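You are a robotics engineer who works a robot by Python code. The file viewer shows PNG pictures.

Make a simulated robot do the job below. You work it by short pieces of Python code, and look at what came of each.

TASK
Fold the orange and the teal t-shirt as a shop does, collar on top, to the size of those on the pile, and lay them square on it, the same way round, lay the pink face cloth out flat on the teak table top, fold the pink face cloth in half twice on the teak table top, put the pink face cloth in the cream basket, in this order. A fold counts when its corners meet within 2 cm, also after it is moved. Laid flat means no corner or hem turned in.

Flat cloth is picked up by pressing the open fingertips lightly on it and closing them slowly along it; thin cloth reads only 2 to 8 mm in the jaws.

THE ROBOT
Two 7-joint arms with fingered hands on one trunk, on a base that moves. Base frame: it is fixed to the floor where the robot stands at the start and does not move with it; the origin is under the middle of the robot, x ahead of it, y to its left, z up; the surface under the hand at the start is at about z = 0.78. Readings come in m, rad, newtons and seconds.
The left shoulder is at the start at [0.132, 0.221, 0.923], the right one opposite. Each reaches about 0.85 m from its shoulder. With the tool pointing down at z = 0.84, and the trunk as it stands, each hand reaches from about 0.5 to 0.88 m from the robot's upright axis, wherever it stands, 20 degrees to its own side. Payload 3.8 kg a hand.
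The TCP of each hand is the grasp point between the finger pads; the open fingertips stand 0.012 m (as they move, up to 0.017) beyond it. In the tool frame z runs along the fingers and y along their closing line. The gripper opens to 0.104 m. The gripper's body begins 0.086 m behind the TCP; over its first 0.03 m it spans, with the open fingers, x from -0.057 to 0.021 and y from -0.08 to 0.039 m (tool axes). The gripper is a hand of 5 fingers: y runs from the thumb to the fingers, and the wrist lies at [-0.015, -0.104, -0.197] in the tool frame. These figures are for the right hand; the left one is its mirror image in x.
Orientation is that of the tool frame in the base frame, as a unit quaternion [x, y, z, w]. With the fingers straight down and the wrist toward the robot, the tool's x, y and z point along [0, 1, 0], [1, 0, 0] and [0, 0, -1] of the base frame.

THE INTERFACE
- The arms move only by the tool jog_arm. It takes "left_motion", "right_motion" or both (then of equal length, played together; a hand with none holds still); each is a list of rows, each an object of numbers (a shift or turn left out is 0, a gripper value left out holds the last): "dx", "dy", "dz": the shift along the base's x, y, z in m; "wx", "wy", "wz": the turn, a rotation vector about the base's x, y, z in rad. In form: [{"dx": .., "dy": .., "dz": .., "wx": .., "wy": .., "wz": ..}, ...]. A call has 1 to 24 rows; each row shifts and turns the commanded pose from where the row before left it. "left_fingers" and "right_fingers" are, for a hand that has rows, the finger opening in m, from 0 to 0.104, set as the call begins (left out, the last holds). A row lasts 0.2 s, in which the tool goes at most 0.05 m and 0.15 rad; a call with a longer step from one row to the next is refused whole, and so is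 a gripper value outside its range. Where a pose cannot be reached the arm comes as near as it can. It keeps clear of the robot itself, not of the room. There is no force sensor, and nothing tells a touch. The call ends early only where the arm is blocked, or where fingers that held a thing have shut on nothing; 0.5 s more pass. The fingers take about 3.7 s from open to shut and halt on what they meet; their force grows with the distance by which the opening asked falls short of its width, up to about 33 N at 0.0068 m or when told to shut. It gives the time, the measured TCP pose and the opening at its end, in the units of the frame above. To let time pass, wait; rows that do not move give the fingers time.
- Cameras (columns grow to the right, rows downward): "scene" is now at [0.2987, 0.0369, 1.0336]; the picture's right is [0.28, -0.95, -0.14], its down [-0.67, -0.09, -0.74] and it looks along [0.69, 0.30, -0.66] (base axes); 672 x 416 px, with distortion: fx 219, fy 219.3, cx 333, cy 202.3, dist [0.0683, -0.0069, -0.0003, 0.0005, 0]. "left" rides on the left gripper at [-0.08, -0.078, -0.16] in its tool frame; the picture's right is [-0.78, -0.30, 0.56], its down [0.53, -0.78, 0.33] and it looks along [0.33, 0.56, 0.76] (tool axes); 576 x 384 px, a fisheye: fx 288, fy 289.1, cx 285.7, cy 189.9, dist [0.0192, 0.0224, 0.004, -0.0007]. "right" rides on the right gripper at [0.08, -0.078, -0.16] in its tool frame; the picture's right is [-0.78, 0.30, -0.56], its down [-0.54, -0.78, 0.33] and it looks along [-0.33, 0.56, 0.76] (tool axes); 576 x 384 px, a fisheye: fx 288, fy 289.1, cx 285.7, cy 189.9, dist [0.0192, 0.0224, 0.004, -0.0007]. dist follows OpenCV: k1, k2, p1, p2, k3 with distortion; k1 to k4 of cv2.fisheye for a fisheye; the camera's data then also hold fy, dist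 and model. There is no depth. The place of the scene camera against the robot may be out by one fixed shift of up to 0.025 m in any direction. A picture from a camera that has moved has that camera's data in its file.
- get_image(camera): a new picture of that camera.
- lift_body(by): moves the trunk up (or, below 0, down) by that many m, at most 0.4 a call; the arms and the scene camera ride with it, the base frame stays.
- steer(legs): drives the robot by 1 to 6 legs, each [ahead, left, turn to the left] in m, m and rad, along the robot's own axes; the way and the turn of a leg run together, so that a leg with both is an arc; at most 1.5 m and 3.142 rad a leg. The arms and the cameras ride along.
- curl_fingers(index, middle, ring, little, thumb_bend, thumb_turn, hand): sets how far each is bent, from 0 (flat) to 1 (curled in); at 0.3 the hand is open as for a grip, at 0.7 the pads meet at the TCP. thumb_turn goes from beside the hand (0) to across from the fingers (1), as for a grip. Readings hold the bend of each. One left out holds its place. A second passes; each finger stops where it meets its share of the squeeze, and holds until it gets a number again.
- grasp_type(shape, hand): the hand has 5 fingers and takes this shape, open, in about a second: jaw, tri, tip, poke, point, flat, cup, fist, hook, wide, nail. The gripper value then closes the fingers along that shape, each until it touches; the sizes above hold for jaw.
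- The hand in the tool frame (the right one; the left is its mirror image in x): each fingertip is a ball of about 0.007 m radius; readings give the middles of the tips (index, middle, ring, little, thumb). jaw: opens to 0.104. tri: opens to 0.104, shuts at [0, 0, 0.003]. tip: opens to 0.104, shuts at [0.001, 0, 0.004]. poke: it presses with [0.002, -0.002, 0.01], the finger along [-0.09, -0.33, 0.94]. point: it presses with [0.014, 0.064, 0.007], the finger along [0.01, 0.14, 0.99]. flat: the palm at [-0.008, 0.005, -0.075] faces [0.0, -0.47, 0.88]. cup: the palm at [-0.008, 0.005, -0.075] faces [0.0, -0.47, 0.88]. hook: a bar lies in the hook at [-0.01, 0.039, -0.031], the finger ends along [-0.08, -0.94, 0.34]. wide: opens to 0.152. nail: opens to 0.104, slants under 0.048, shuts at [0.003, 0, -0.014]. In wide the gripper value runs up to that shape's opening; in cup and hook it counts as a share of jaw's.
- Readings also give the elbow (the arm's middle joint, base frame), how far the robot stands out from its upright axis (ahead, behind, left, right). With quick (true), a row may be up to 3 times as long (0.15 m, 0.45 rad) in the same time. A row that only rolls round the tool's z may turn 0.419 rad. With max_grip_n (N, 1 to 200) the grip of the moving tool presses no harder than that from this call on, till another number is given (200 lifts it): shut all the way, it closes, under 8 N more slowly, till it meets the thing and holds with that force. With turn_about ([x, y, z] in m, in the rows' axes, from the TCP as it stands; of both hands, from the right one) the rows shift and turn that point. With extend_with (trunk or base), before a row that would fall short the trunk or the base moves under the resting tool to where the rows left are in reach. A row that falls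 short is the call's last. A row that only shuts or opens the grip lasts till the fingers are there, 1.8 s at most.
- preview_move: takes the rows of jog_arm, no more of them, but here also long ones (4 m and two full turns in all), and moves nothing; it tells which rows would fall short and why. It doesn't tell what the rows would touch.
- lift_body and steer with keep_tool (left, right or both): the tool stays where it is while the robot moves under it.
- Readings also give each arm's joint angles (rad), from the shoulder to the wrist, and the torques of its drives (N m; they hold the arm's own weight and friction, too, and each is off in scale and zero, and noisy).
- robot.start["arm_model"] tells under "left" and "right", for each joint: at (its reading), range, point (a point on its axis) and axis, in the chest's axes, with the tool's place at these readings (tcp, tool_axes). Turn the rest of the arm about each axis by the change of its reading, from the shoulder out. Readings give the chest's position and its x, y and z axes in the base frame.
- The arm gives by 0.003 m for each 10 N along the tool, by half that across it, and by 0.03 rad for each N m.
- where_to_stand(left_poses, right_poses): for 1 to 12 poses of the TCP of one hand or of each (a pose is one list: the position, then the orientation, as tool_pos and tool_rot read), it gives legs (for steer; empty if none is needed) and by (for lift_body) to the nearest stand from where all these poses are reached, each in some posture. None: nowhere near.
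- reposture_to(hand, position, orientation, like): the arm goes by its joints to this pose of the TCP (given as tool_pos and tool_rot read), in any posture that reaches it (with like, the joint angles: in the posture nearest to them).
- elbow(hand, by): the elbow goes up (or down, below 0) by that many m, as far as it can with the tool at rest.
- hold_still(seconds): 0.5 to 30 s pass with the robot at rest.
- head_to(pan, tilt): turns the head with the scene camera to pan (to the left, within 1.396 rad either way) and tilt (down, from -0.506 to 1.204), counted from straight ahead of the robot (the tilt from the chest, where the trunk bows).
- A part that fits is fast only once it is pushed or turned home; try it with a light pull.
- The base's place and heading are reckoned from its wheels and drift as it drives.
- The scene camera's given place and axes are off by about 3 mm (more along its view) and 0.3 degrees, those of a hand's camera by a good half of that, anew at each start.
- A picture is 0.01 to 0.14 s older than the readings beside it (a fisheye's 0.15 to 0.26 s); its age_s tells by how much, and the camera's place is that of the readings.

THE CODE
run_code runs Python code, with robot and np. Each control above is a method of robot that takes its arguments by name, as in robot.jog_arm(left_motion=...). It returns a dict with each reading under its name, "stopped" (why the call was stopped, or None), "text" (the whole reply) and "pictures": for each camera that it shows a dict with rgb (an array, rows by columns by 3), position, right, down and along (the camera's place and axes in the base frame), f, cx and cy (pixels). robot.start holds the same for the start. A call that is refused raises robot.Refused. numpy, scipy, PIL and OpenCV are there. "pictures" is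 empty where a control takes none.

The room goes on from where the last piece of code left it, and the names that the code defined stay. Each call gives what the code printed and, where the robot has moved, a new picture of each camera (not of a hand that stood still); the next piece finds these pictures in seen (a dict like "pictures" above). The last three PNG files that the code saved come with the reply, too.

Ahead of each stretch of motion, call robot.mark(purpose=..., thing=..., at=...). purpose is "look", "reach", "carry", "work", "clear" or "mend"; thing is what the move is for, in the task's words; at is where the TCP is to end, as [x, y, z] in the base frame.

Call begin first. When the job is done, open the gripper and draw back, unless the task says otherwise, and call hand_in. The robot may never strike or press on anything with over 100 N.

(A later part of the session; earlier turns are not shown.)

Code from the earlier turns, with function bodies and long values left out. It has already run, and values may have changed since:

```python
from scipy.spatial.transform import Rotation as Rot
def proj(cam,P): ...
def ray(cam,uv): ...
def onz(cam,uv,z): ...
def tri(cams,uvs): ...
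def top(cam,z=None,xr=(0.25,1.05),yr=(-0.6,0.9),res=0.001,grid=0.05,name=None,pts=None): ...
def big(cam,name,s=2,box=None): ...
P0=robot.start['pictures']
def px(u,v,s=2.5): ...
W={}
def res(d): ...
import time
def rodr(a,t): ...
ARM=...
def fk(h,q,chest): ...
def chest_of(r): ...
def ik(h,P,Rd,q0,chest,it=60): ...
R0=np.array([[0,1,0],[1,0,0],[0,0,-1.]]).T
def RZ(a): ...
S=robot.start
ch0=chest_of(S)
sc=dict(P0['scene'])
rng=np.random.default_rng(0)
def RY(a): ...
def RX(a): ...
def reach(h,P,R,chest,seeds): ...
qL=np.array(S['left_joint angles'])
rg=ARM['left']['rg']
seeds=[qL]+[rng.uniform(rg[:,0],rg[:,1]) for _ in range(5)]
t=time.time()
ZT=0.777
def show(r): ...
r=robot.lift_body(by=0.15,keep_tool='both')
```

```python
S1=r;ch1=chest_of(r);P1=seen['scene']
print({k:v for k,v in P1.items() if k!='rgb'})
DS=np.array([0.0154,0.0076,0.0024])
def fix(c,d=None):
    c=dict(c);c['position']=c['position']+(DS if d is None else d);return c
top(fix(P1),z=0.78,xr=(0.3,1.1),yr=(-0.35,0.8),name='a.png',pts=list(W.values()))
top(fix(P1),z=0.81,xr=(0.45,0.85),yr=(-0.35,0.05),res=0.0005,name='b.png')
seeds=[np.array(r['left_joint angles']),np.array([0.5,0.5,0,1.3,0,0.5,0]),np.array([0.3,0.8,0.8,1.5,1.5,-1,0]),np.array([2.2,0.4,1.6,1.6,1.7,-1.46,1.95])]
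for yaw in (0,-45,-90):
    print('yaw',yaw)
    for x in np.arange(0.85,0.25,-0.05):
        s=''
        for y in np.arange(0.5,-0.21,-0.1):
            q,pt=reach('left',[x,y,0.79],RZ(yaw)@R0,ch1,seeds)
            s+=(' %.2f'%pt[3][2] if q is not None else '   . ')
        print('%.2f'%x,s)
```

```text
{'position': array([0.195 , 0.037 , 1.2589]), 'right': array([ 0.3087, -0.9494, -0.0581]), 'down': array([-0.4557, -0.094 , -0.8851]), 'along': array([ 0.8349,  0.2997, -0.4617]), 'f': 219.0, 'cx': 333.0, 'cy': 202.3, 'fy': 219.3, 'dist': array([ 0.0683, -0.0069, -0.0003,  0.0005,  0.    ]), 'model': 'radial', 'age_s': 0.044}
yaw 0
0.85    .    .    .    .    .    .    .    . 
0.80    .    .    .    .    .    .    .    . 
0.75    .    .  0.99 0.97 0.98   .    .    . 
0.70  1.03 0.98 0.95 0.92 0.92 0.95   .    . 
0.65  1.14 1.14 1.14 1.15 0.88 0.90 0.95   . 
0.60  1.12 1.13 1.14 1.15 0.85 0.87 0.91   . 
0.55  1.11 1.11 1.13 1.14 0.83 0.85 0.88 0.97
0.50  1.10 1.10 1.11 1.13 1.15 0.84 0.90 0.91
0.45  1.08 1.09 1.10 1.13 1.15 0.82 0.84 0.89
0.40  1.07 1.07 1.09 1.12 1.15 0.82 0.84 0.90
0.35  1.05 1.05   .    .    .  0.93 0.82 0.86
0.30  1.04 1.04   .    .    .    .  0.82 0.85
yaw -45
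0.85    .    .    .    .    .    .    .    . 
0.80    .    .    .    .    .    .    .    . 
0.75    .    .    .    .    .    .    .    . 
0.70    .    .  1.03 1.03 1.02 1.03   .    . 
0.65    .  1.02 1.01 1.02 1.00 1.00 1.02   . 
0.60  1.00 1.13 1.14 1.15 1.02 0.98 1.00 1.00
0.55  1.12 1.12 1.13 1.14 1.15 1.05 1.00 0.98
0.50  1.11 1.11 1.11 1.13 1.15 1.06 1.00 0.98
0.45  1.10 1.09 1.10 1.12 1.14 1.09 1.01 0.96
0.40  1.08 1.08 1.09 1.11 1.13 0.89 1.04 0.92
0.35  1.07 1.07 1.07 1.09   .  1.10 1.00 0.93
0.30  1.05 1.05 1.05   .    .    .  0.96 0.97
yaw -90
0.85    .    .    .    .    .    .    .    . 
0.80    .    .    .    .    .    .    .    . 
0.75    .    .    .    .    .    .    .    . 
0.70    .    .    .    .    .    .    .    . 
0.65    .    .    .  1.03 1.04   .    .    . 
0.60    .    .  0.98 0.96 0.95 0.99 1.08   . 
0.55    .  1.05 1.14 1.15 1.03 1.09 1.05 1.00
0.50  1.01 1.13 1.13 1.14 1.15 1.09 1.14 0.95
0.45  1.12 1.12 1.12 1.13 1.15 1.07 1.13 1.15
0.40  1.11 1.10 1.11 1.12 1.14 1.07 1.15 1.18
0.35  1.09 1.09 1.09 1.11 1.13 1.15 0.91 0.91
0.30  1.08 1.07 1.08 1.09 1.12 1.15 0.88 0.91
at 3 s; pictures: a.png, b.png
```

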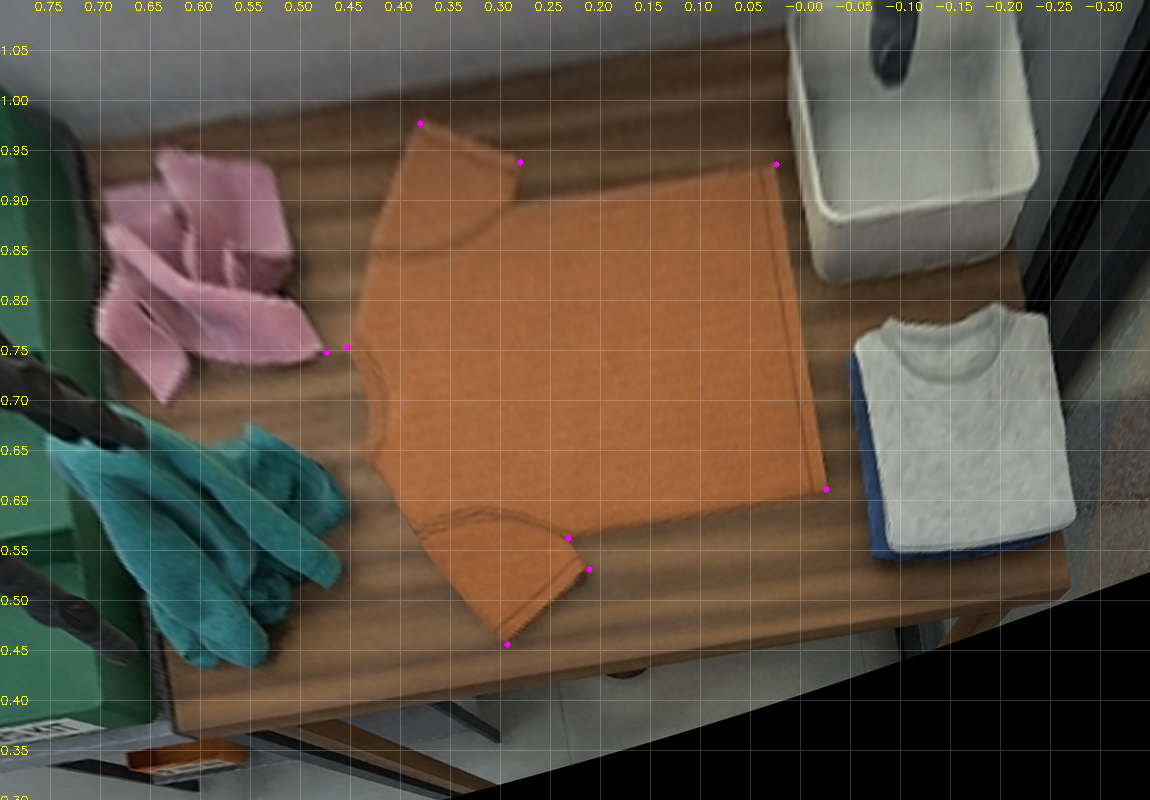

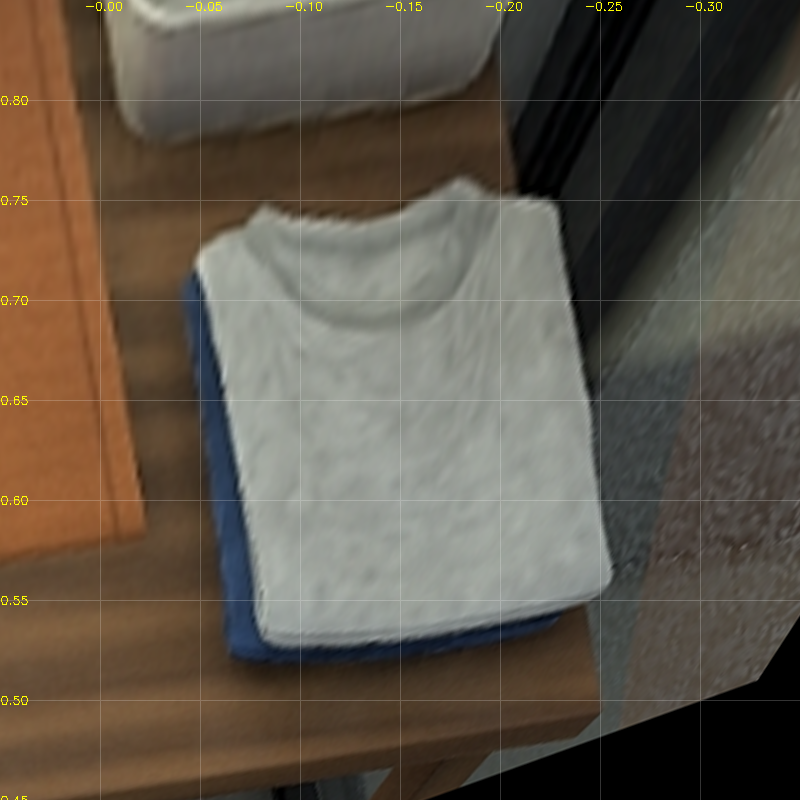

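```python
robot.mark(purpose='look',thing='orange t-shirt')
r=robot.head_to(pan=0.0,tilt=0.85);show(r)
c=robot.get_image(camera='left')['pictures']['left'];big(c,'a.png',2)
c=robot.get_image(camera='scene')['pictures']['scene'];big(c,'b.png',2);print(c['position'],c['along'])
```

```text
stopped None
t 4.3
left_tool_pos [0.4031, 0.4022, 0.9976]
left_tool_rot [0.703, 0.711, -0.003, 0.004]
left_finger_gap 0.1037
left_joint angles [-1.161, 1.239, 1.677, 2.265, 1.484, -1.257, 0.396]
left_elbow [-0.003, 0.507, 1.0972]
right_tool_pos [0.5602, -0.0053, 1.0986]
right_tool_rot [0.709, 0.705, 0.0, 0.001]
right_finger_gap 0.1037
right_joint angles [2.239, 0.408, -1.616, 1.581, -1.726, 1.466, -1.955]
right_elbow [0.311, -0.3099, 1.2371]
trunk travel left (down, up) [-0.19, 0.267]
robot x, y, heading [-0.0038, 0.0014, -0.005]
stands out [0.63, 0.32, 0.57, 0.37]
chest position [0.0238, 0.0002, 1.1157]
chest axes [[0.9828, 0.0, -0.1849], [0.0, 1.0, -0.0001], [0.1849, 0.0001, 0.9828]]
head pan, tilt [0.0, 0.85]
[1.6720e-01 1.0000e-04 1.2037e+00] [ 5.090e-01 -1.000e-04 -8.608e-01]
at 4 s; pictures: scene, a.png, b.png
```

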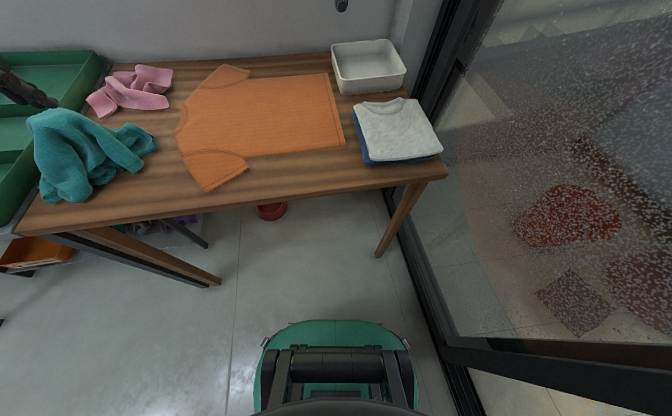

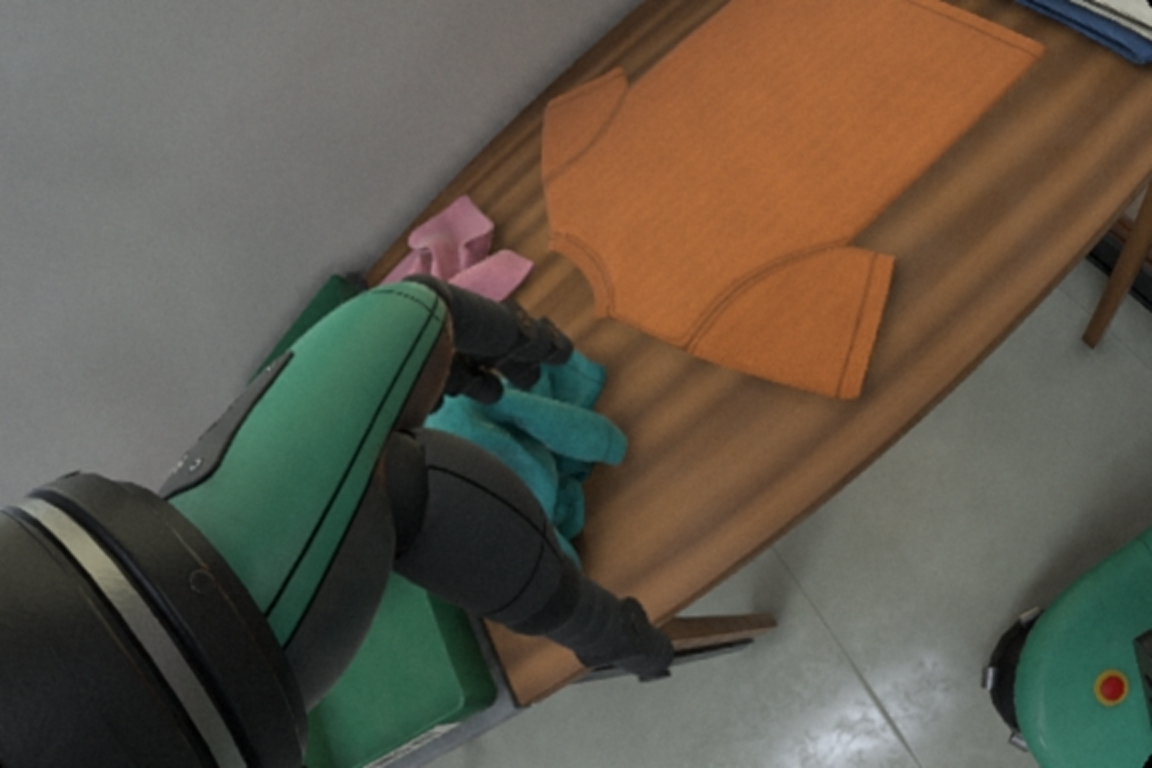

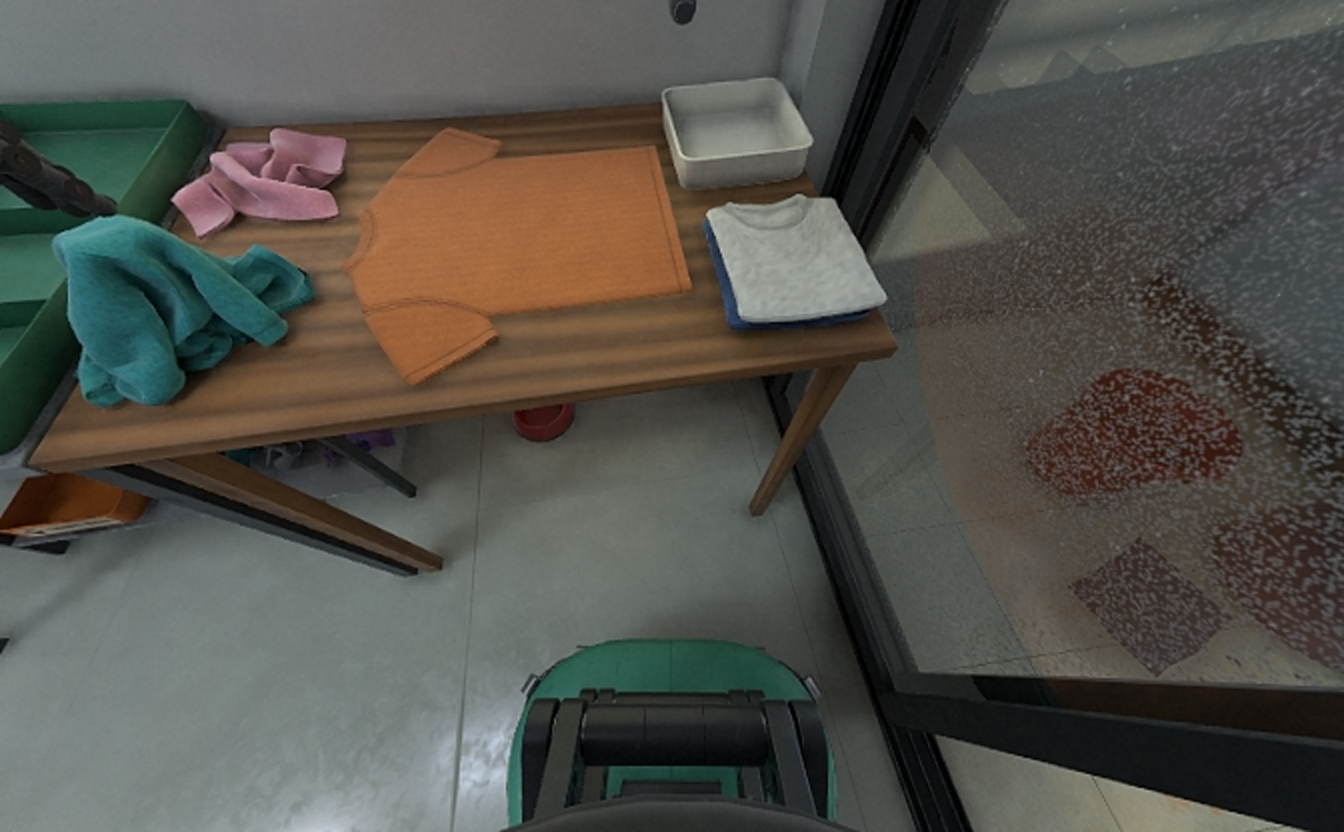

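```python
TH=np.radians(9.6);TB=RZ(9.6)   # table frame -> base
def toT(p): return np.asarray(p,float)@TB
def toB(p): return np.asarray(p,float)@TB.T
ST=r
def drive(u,v,hd=0,keep=None):
    global ST
    x,y,h=ST['robot x, y, heading'];g=toB([u,v,0]);dh=TH+np.radians(hd)-h
    d=RZ(-np.degrees(h+dh/2))@np.array([g[0]-x,g[1]-y,0])
    if abs(dh)>1e-3: d=d*(dh/2)/np.sin(dh/2)
    kw={'keep_tool':keep} if keep else {}
    ST=robot.steer(legs=[[float(d[0]),float(d[1]),float(dh)]],**kw)
    print('base',toT([*ST['robot x, y, heading'][:2],0]).round(3),np.degrees(ST['robot x, y, heading'][2]-TH).round(2),ST['stopped'])
    return ST
robot.mark(purpose='reach',thing='orange t-shirt',at=toB([0.99,0.215,0.79]).tolist())
r=drive(0.235,0.06);show(r)
```

```text
base [0.239 0.058 0.   ] 0.25 None
stopped None
t 7.0
left_tool_pos [0.5531, 0.5623, 0.9988]
left_tool_rot [0.64, 0.768, -0.001, 0.003]
left_finger_gap 0.1037
left_joint angles [-1.161, 1.239, 1.677, 2.265, 1.485, -1.258, 0.396]
left_elbow [0.1359, 0.597, 1.0971]
right_tool_pos [0.7778, 0.1879, 1.0997]
right_tool_rot [0.645, 0.764, 0.001, 0.002]
right_finger_gap 0.1037
right_joint angles [2.239, 0.408, -1.616, 1.58, -1.726, 1.466, -1.955]
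right_elbow [0.5861, -0.1543, 1.238]
trunk travel left (down, up) [-0.19, 0.266]
robot x, y, heading [0.2256, 0.0972, 0.172]
stands out [0.63, 0.38, 0.57, 0.37]
chest position [0.2487, 0.1013, 1.1158]
chest axes [[0.9685, 0.1685, -0.1835], [-0.1713, 0.9852, 0.0006], [0.1809, 0.0309, 0.983]]
head pan, tilt [0.0, 0.85]
at 7 s; pictures: scene, right, left
```

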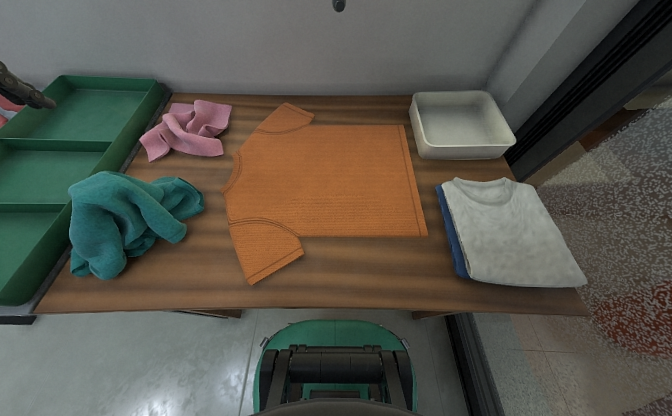

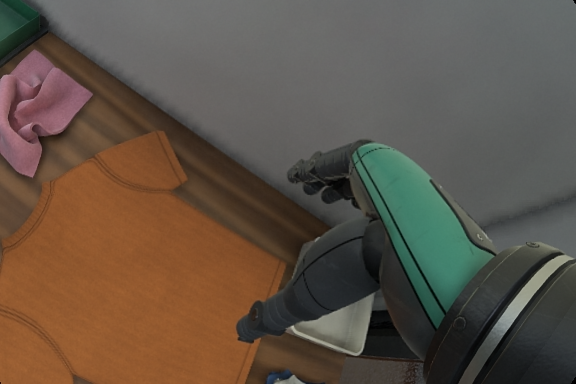

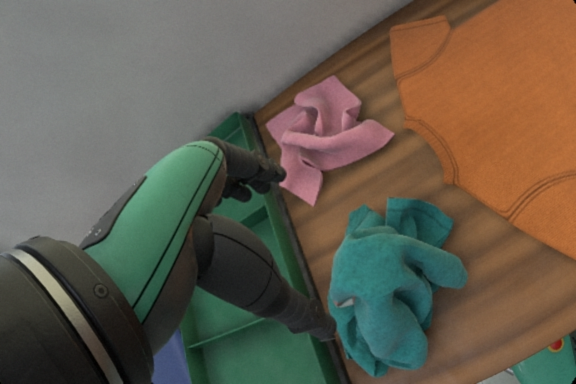

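```python
DSR=np.array([0.0154,0.0076,0.0024])
def camT(c,scene=False):
    c=dict(c)
    if scene: c['position']=c['position']+RZ(np.degrees(ST['robot x, y, heading'][2]))@DSR
    for k in ('position','right','down','along'): c[k]=toT(c[k])
    return c
def snap(n): return camT(robot.get_image(camera=n)['pictures'][n],n=='scene')
def snaps(): return {n:snap(n) for n in ('scene','left','right')}
C=snaps();C2=C
for n in C: top(C[n],z=0.778,xr=(0.42,1.12),yr=(-0.4,0.62),res=0.0007,name=n+'.png')
```

```text
at 7 s; pictures: scene.png, left.png, right.png
```

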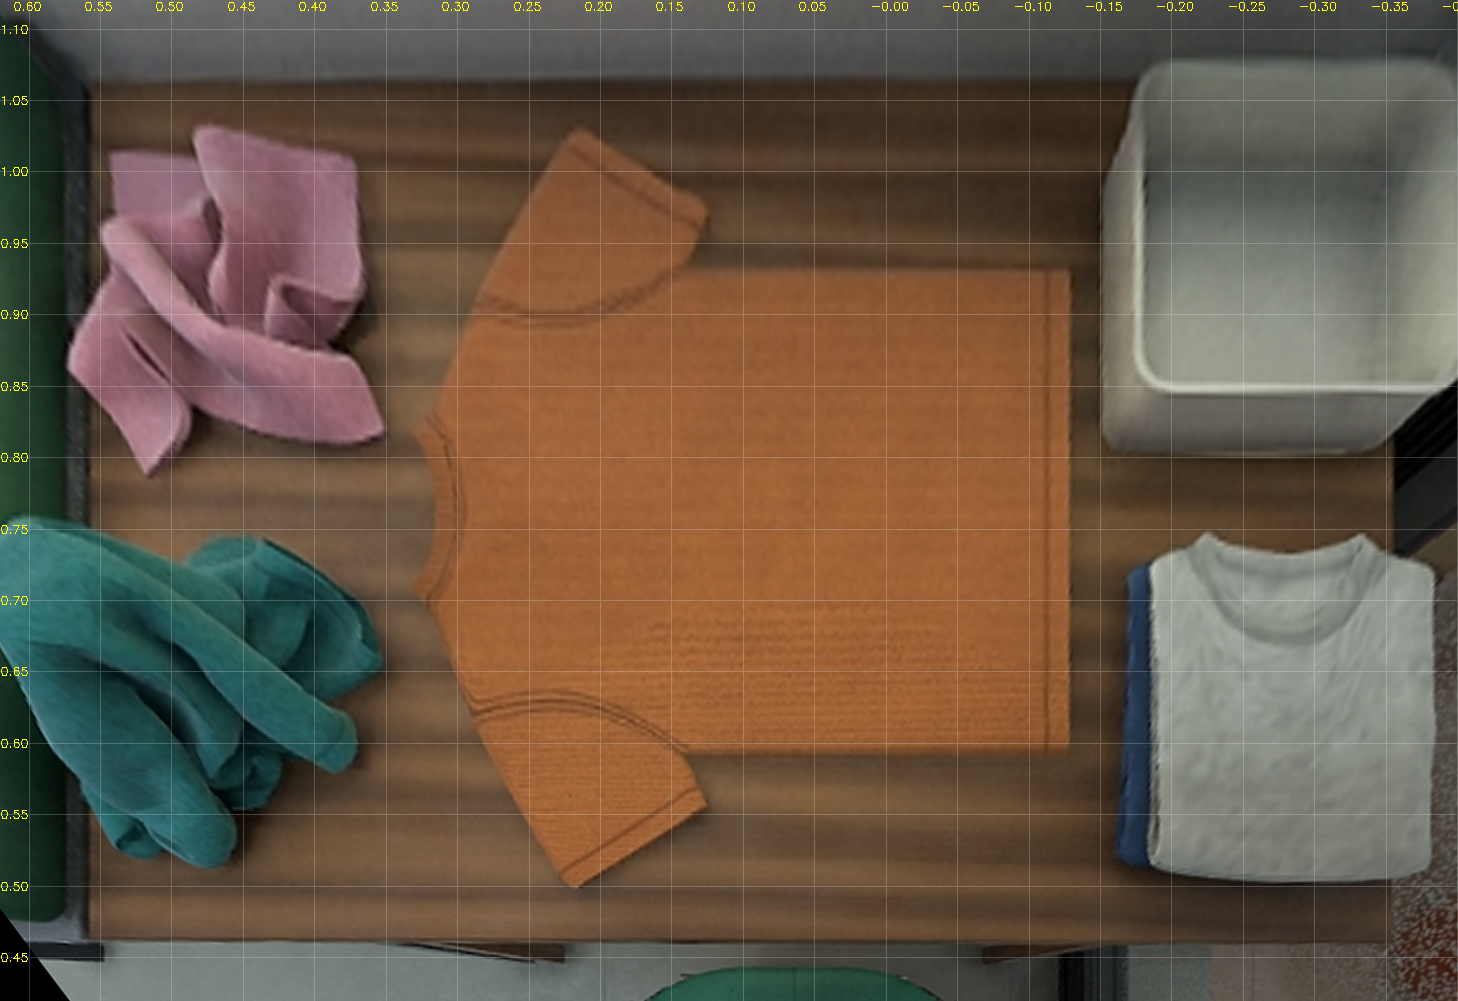

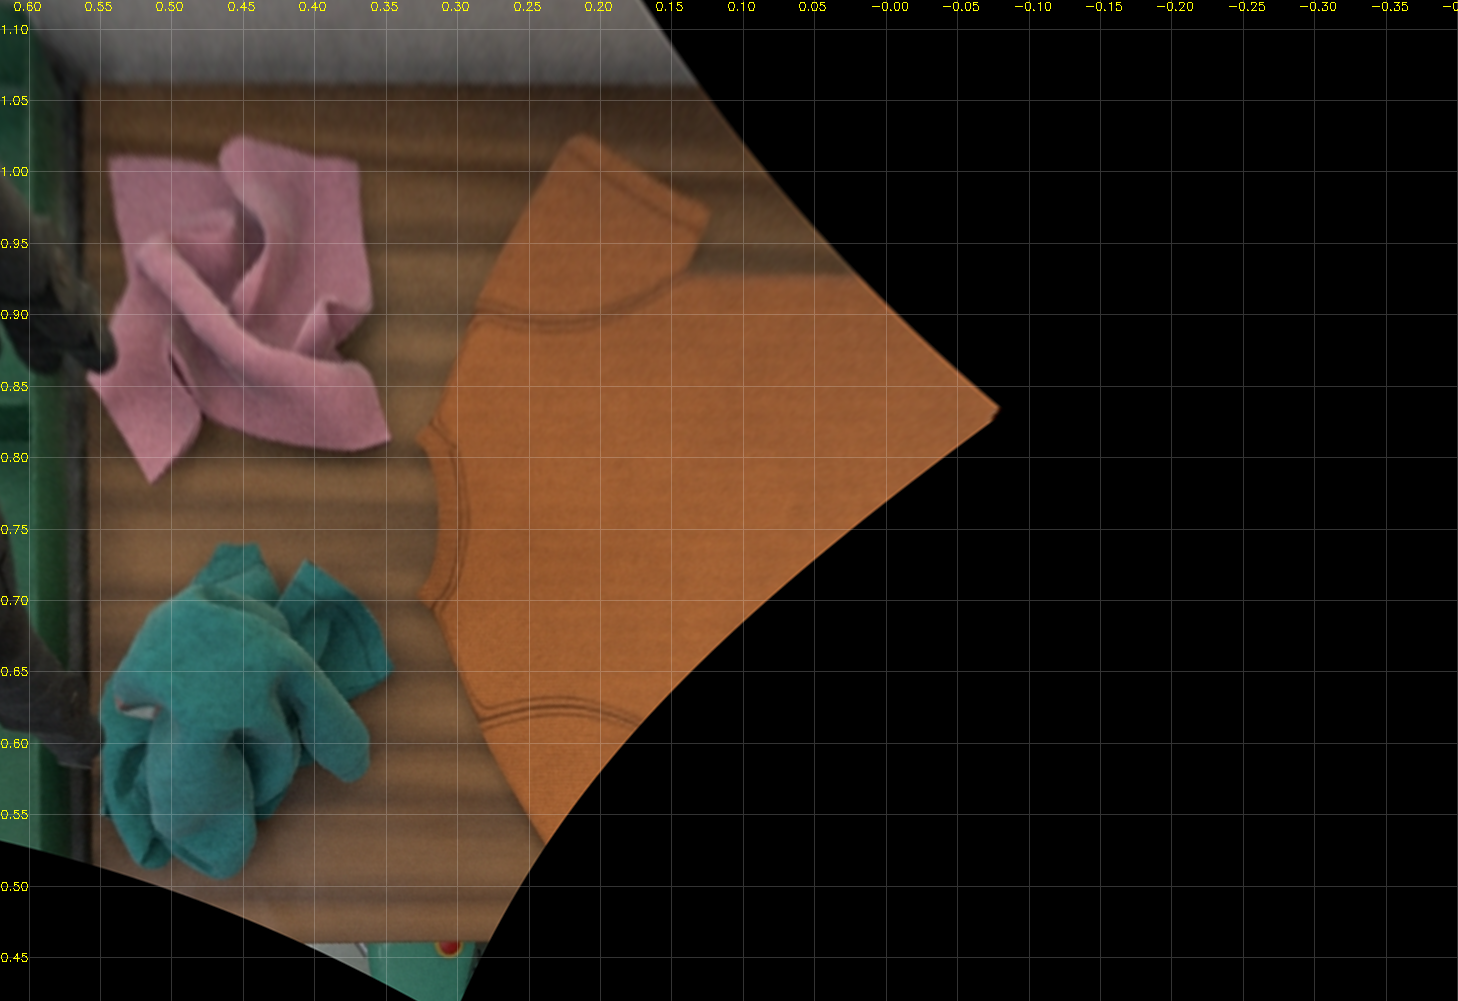

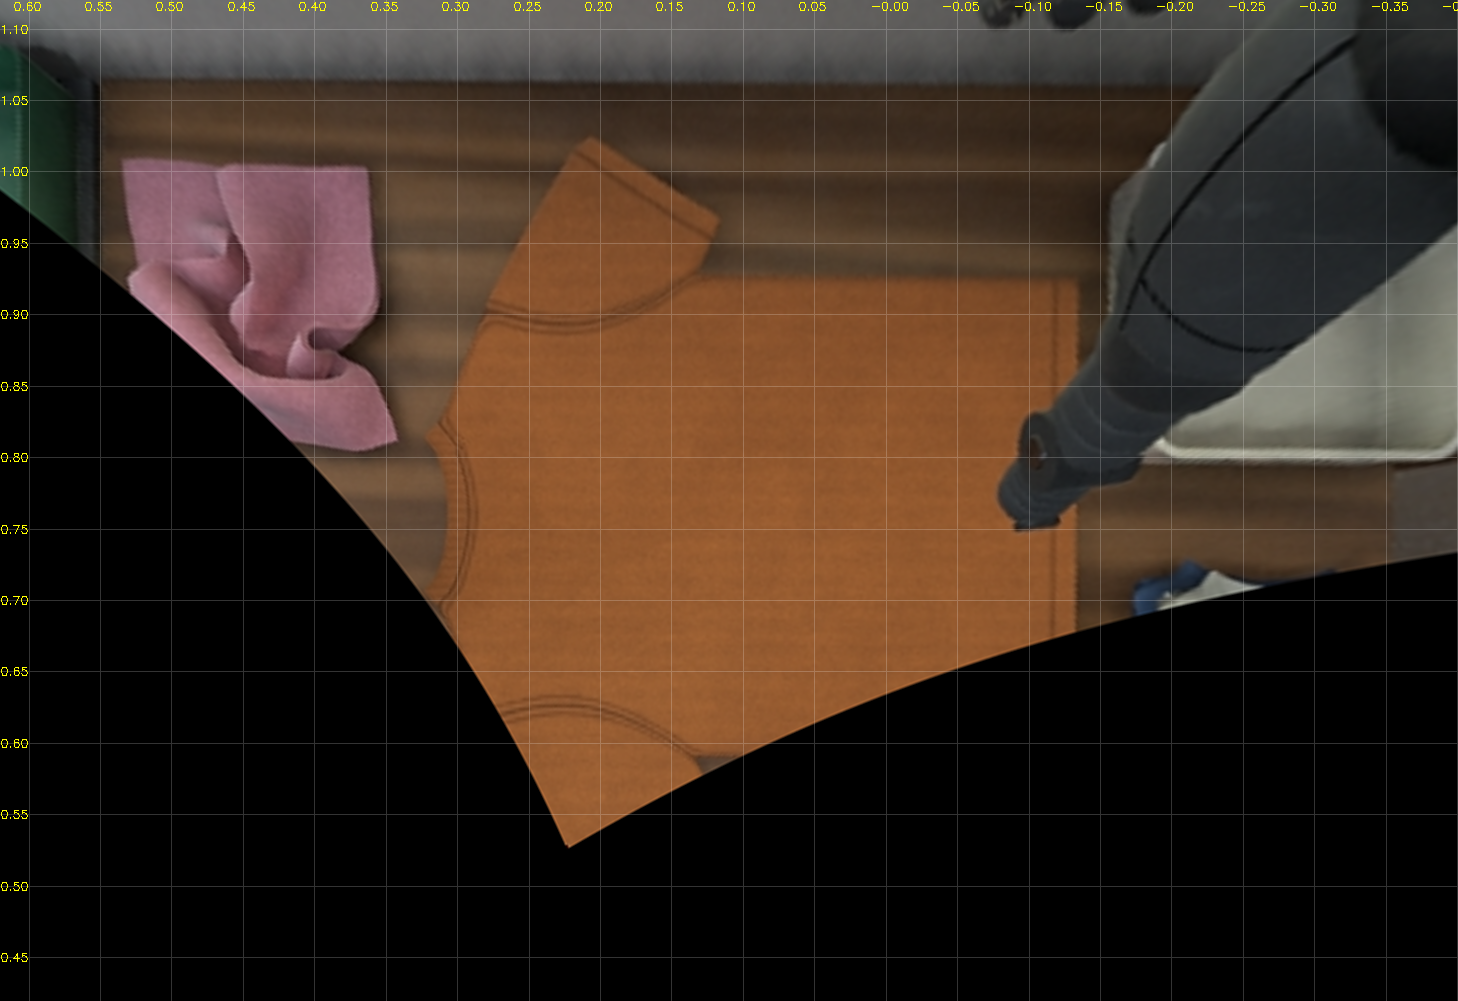

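```python
from scipy.interpolate import CubicSpline, PchipInterpolator
from scipy.spatial.transform import Slerp
HN={'L':'left','R':'right'}
def meas(h,r=None):
    r=r or ST
    return toT(r[HN[h]+'_tool_pos']),TB.T@Rot.from_quat(r[HN[h]+'_tool_rot']).as_matrix()
CMD={}
def sync(hs='LR'):
    for h in hs: CMD[h]=meas(h)
sync()
def O(yaw=0,pitch=0,roll=0):
    # pitch>0: fingers point toward the finger side (ahead at yaw 0); roll about the closing line
    return RZ(yaw)@RY(-pitch)@RX(roll)@R0
def ang(A,B): return np.linalg.norm(Rot.from_matrix(A@B.T).as_rotvec())
def dense(h,wps,start=None):
    p0,Rm=start or CMD[h]
    ps=[p0];Rs=[Rm]
    for w in wps:
        if isinstance(w,tuple): ps.append(np.array(w[0],float));Rs.append(w[1])
        else: ps.append(np.array(w,float));Rs.append(Rs[-1])
    return np.array(ps),Rs
def plan(L=None,R=None,v=0.2,w=0.6,n=None,ease=True):
    D={h:dense(h,x) for h,x in (('L',L),('R',R)) if x is not None}
    m=len(next(iter(D.values()))[0])
    assert all(len(d[0])==m for d in D.values())
    dt=np.array([max(max(np.linalg.norm(d[0][i+1]-d[0][i])/v,ang(d[1][i+1],d[1][i])/w) for d in D.values()) for i in range(m-1)])+1e-4
    T=np.r_[0,np.cumsum(dt)]
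    N=n or max(1,int(np.ceil(T[-1]/0.2*(1.15 if ease else 1))))
    while True:
        s=np.arange(1,N+1)/N
        if ease and N>3: s=0.65*s+0.35*(3*s**2-2*s**3)
        t=np.clip(s*T[-1],0,T[-1]);out={};ok=True
        for h,(ps,Rs) in D.items():
            P=PchipInterpolator(T,ps)(t) if m>2 else ps[0]+(ps[1]-ps[0])*s[:,None]
            Q=Slerp(T,Rot.from_matrix(np.array(Rs)))(t).as_matrix()
            out[h]=list(zip(P,Q))
            pr=CMD[h]
            for q in out[h]:
                if np.linalg.norm(q[0]-pr[0])>0.049 or ang(q[1],pr[1])>0.147: ok=False
                pr=q
        if ok: return out
        N+=1
def rows(h,seq,start=None):
    pr=start or CMD[h];o=[]
    for p,Rm in seq:
        d=toB(p-pr[0]);w=toB(Rot.from_matrix(Rm@pr[1].T).as_rotvec())
        o.append(dict(zip(('dx','dy','dz','wx','wy','wz'),[float(round(a,6)) for a in (*d,*w)])));pr=(p,Rm)
    return o
def prev(pl):
    N=len(next(iter(pl.values())));idx=sorted(set(np.linspace(0,N-1,min(N,24)).round().astype(int)))
    r=robot.preview_move(**{HN[h]+'_motion':rows(h,[s[i] for i in idx]) for h,s in pl.items()})
    print(r['text'])
def stat(hs='LR'):
    for h in hs:
        p,Rm=meas(h);n=HN[h]
        print(h,p.round(4),'err mm',((p-CMD[h][0])*1000).round(1),'deg %.1f'%np.degrees(ang(Rm,CMD[h][1])),'gap',ST[n+'_finger_gap'],'elb',toT(ST[n+'_elbow']).round(2),'q',np.round(ST[n+'_joint angles'],2),'tq',ST[n+'_joint torques'])
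LOG=[]
def run(pl,lf=None,rf=None,quiet=False,hold=0,**kw):
    global ST
    pl={h:list(s)+[s[-1]]*hold for h,s in pl.items()}
    N=len(next(iter(pl.values())));k=int(np.ceil(N/24));ch=int(np.ceil(N/k))
    for i in range(0,N,ch):
        a={HN[h]+'_motion':rows(h,s[i:i+ch]) for h,s in pl.items()}
        if i==0:
            if lf is not None: a['left_fingers']=lf
            if rf is not None: a['right_fingers']=rf
        r=robot.jog_arm(**a,**kw);ST={**ST,**r};LOG.append({k_:v_ for k_,v_ in r.items() if k_!='pictures'})
        for h,s in pl.items(): CMD[h]=s[i:i+ch][-1]
        if r['stopped']:
            print('STOPPED',r['stopped']);stat(list(pl));sync(list(pl));return False
    if not quiet: stat(list(pl))
    return True
def go(L=None,R=None,lf=None,rf=None,v=0.2,w=0.6,n=None,ease=True,**kw):
    return run(plan(L,R,v,w,n,ease),lf,rf,**kw)
def mark(p,t,at=None):
    if at is None: robot.mark(purpose=p,thing=t)
    else: robot.mark(purpose=p,thing=t,at=[float(a) for a in toB(at)])
pl=plan(L=[([0.86,0.30,0.92],O()),([0.985,0.207,0.815],O())],R=[([0.89,-0.04,0.95],O()),([0.915,-0.085,0.815],O())])
print(len(pl['L']));prev(pl)
```

```text
14
every row is in reach
left fingertips at the last pose, as now bent (base frame): [[0.996, 0.373, 0.811], [0.994, 0.39, 0.81], [0.992, 0.407, 0.814], [0.987, 0.421, 0.833], [0.879, 0.359, 0.812]]
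right fingertips at the last pose, as now bent (base frame): [[0.973, 0.085, 0.812], [0.977, 0.068, 0.811], [0.98, 0.052, 0.815], [0.981, 0.036, 0.834], [0.859, 0.06, 0.813]]
at 7 s; pictures: scene
```

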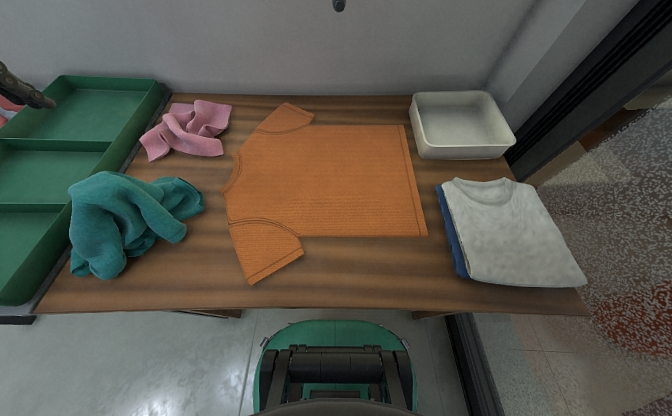

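```python
mark('reach','orange t-shirt',[0.985,0.207,0.79])
pl=plan(L=[([0.86,0.30,0.92],O()),([0.985,0.207,0.808],O())],R=[([0.89,-0.04,0.95],O()),([0.915,-0.085,0.808],O())])
run(pl,lf=0.042,rf=0.036)
print(ST['left_fingertips'],ST['right_fingertips'],ST['left_bend'],ST['right_bend'],ST['chest position'])
C=snaps()
big(C['left'],'a.png',2);big(C['right'],'b.png',2)
```

```text
L [0.9858 0.2078 0.8082] err mm [0.8 0.8 0.2] deg 0.2 gap 0.0427 elb [0.57 0.32 1.  ] q [ 1.29  0.22 -0.82  0.82  0.55 -1.07  0.43] tq [17.38, 0.42, 4.23, 4.83, -0.37, 0.74, 0.04]
R [ 0.9164 -0.0843  0.808 ] err mm [1.4 0.7 0. ] deg 0.3 gap 0.0347 elb [ 0.57 -0.3   1.1 ] q [ 1.76  0.57 -1.88  1.35 -2.08  0.86 -2.08] tq [23.39, -0.8, 7.39, -0.95, -0.6, -0.43, 0.09]
[[-0.006, 0.0284, 0.0034], [0.011, 0.0277, 0.004], [0.0265, 0.0295, 0.0009], [0.0421, 0.0314, -0.0118], [-0.0002, -0.0279, 0.003]] [[0.0062, 0.0253, 0.0036], [-0.0106, 0.0252, 0.0046], [-0.0275, 0.0262, -0.0002], [-0.0423, 0.0278, -0.0118], [-0.0018, -0.0259, 0.0024]] [0.54, 0.54, 0.54, 0.54, 0.53, 1.0] [0.57, 0.56, 0.56, 0.56, 0.57, 1.0] [0.2498, 0.1025, 1.1152]
at 12 s; pictures: scene, right, left, a.png, b.png
```

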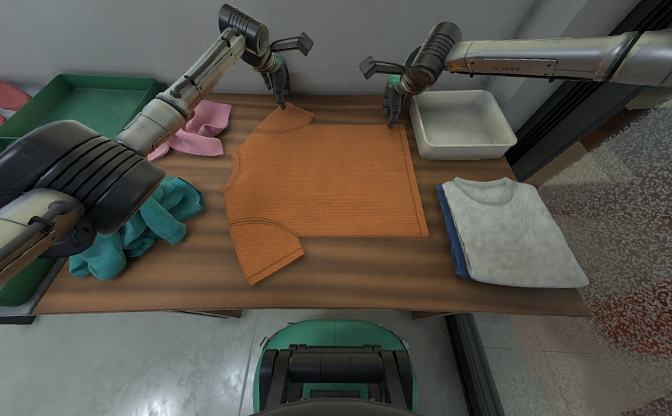

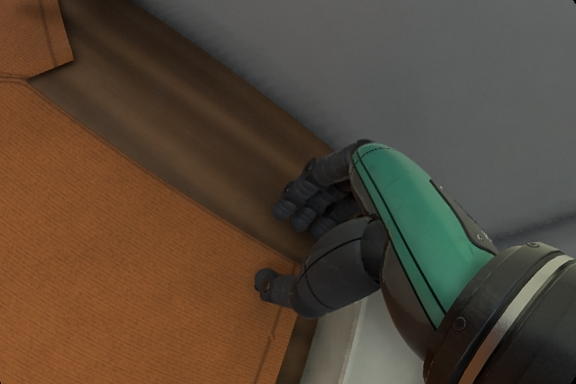

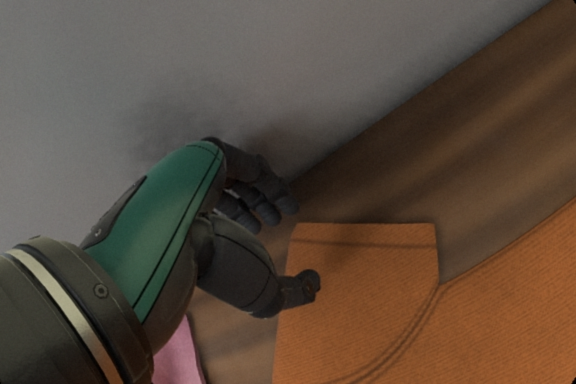

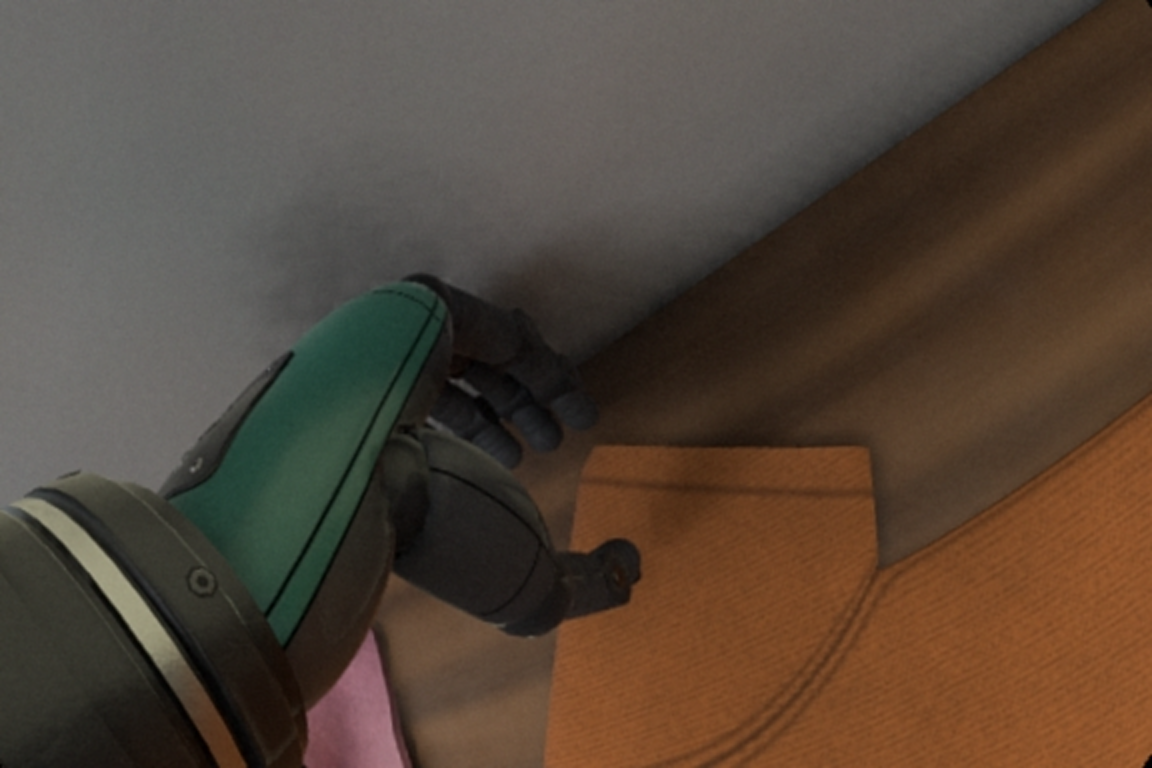

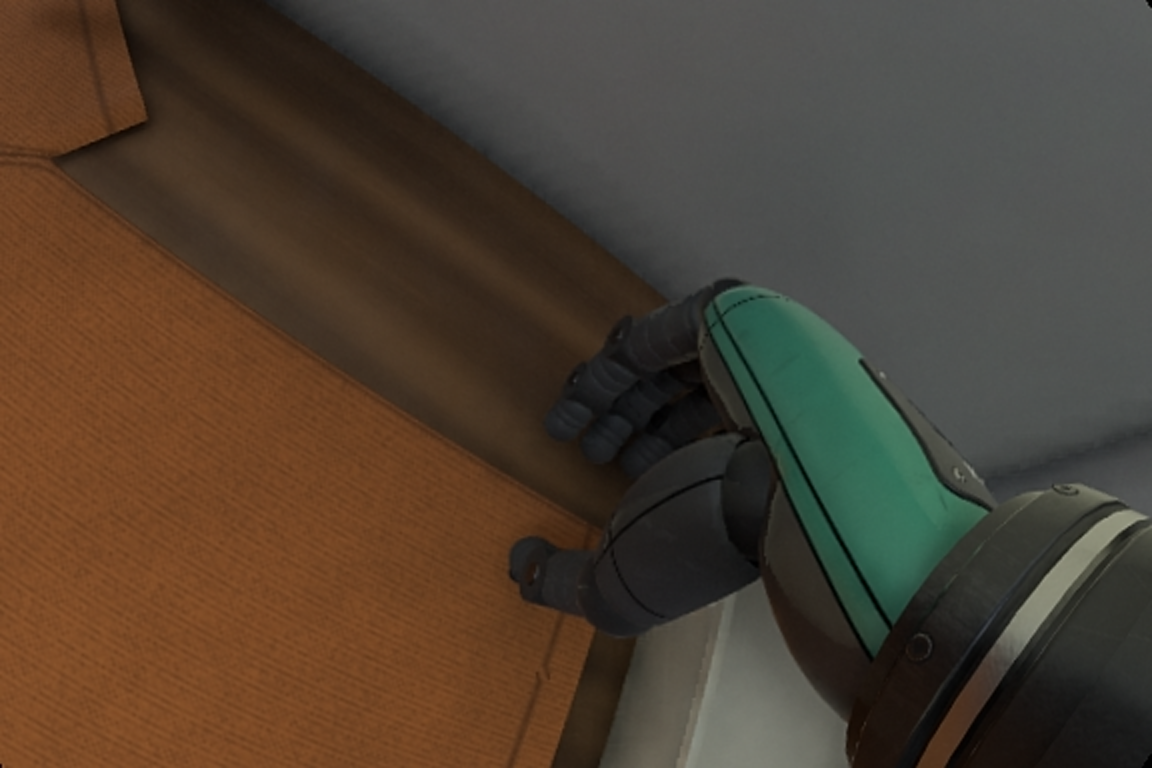

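```python
p2=lambda u,v:px(u,v,2)
print('lo corner',tri([C['left'],C['right']],[p2(868,447),p2(147,121)]))
print('pit',tri([C['left'],C['right']],[p2(878,568),p2(54,158)]))
for z in (0.775,0.78):
    print(z,onz(C['left'],[p2(595,446),p2(868,447),p2(878,568)],z).round(4),onz(C['right'],[p2(147,121),p2(54,158),p2(595,525)],z).round(4))
def tips(h):
    p,Rm=meas(h);return np.array(ST[HN[h]+'_fingertips'])@Rm.T+p
print(tips('L').round(4),tips('R').round(4))
top(C['left'],z=0.778,xr=(0.85,1.1),yr=(0.05,0.35),res=0.0004,name='a.png',pts=tips('L'))
top(C['right'],z=0.778,xr=(0.8,1.05),yr=(-0.2,0.15),res=0.0004,name='b.png',pts=tips('R'))
```

```text
lo corner (array([0.95878589, 0.11952189, 0.77957452]), [0.003, 0.003])
pit (array([0.92372854, 0.13512021, 0.7782414 ]), [0.0032, 0.0032])
0.775 [[1.0139 0.2123 0.775 ]
 [0.9573 0.1209 0.775 ]
 [0.9212 0.1369 0.775 ]] [[ 0.9647  0.1215  0.775 ]
 [ 0.928   0.136   0.775 ]
 [ 0.9257 -0.1219  0.775 ]]
0.78 [[1.0112 0.2101 0.78  ]
 [0.956  0.121  0.78  ]
 [0.9209 0.1366 0.78  ]] [[ 0.9615  0.1182  0.78  ]
 [ 0.9257  0.1323  0.78  ]
 [ 0.9235 -0.1189  0.78  ]]
[[1.0142 0.2018 0.8047]
 [1.0134 0.2188 0.8041]
 [1.0152 0.2343 0.8071]
 [1.0172 0.25   0.8198]
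 [0.9579 0.2076 0.8053]] [[ 0.9417 -0.078   0.8044]
 [ 0.9416 -0.0948  0.8035]
 [ 0.9427 -0.1117  0.8083]
 [ 0.9443 -0.1264  0.82  ]
 [ 0.8905 -0.0862  0.8056]]
at 12 s; pictures: a.png, b.png
```

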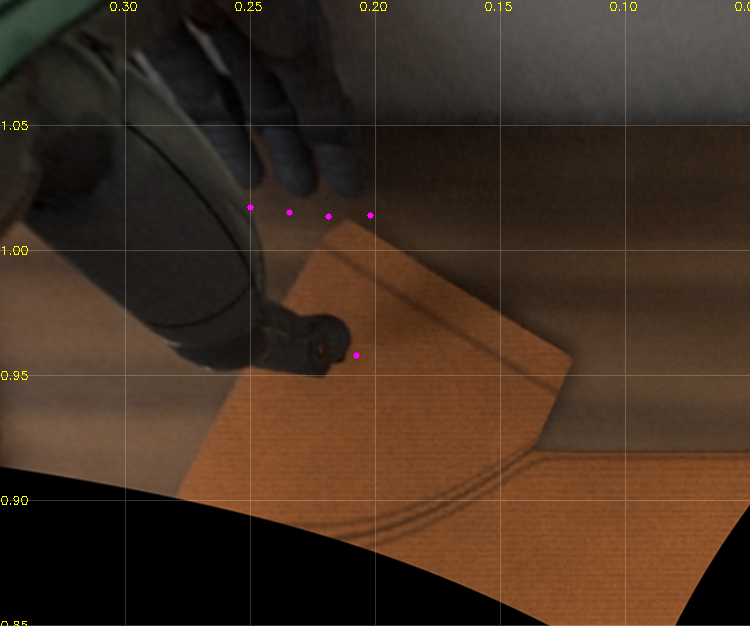

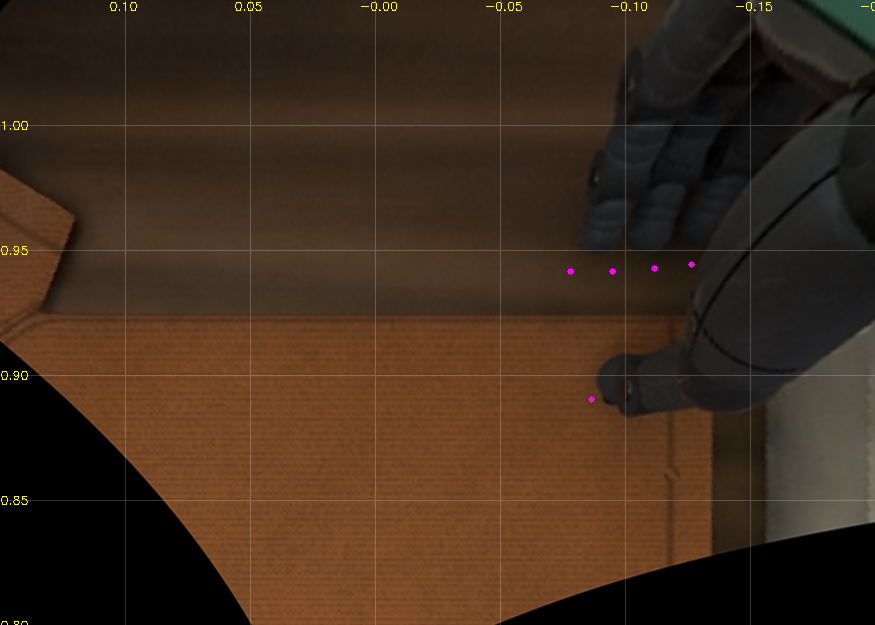

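```python
def force(h,r=None):
    r=r or ST;n=HN[h];ch=chest_of(r);p,Rm,ax,pt=fk(n,r[n+'_joint angles'],ch)
    return np.cross(ax,p-pt)   # 7x3 jacobian^T (base)
go(L=[[0.973,0.207,0.793]],R=[[0.907,-0.087,0.793]],rf=0.029,v=0.05)
for z in (0.790,0.7875):
    go(L=[[0.973,0.207,z]],R=[[0.907,-0.087,z]],n=1)
    print(ST['left_bend'],ST['right_bend'])
print(force('L')[:,2].round(2),force('R')[:,2].round(2))
```

```text
L [0.9742 0.2073 0.7924] err mm [ 1.2  0.3 -0.6] deg 0.1 gap 0.0427 elb [0.56 0.34 0.98] q [ 1.23  0.26 -0.82  0.91  0.53 -1.08  0.47] tq [17.13, 0.51, 4.43, 4.87, -0.32, 0.59, 0.03]
R [ 0.9086 -0.0861  0.7925] err mm [ 1.6  0.9 -0.5] deg 0.3 gap 0.0299 elb [ 0.56 -0.3   1.1 ] q [ 1.74  0.59 -1.9   1.38 -2.12  0.85 -2.04] tq [23.81, -0.42, 7.11, -0.43, -0.48, -0.31, 0.06]
L [0.9744 0.2077 0.7898] err mm [ 1.4  0.7 -0.2] deg 0.2 gap 0.0427 elb [0.56 0.33 0.98] q [ 1.23  0.26 -0.82  0.9   0.53 -1.07  0.47] tq [17.13, -0.31, 4.16, 4.54, -0.4, 0.71, -0.01]
R [ 0.9089 -0.0859  0.7917] err mm [1.9 1.1 1.7] deg 0.1 gap 0.0301 elb [ 0.56 -0.3   1.09] q [ 1.74  0.59 -1.9   1.37 -2.12  0.84 -2.04] tq [21.1, -0.36, 6.23, -0.71, -0.32, -0.24, -0.01]
[0.54, 0.54, 0.54, 0.54, 0.53, 1.0] [0.59, 0.59, 0.59, 0.59, 0.58, 1.0]
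L [0.9741 0.2076 0.7883] err mm [1.1 0.6 0.8] deg 0.2 gap 0.0428 elb [0.56 0.33 0.98] q [ 1.23  0.25 -0.82  0.9   0.53 -1.06  0.47] tq [15.89, 0.33, 3.83, 4.35, -0.24, 0.32, 0.02]
R [ 0.9084 -0.0856  0.792 ] err mm [1.4 1.4 4.5] deg 0.2 gap 0.0281 elb [ 0.56 -0.3   1.09] q [ 1.74  0.58 -1.9   1.37 -2.12  0.84 -2.05] tq [16.38, -0.84, 4.42, -0.7, -0.23, -0.04, -0.06]
[0.54, 0.54, 0.54, 0.54, 0.53, 1.0] [0.59, 0.59, 0.59, 0.59, 0.6, 1.0]
[ 0.67 -0.04  0.23  0.3  -0.03  0.1   0.01] [ 0.61 -0.    0.4  -0.05 -0.06 -0.06  0.01]
at 15 s; pictures: scene, right, left
```

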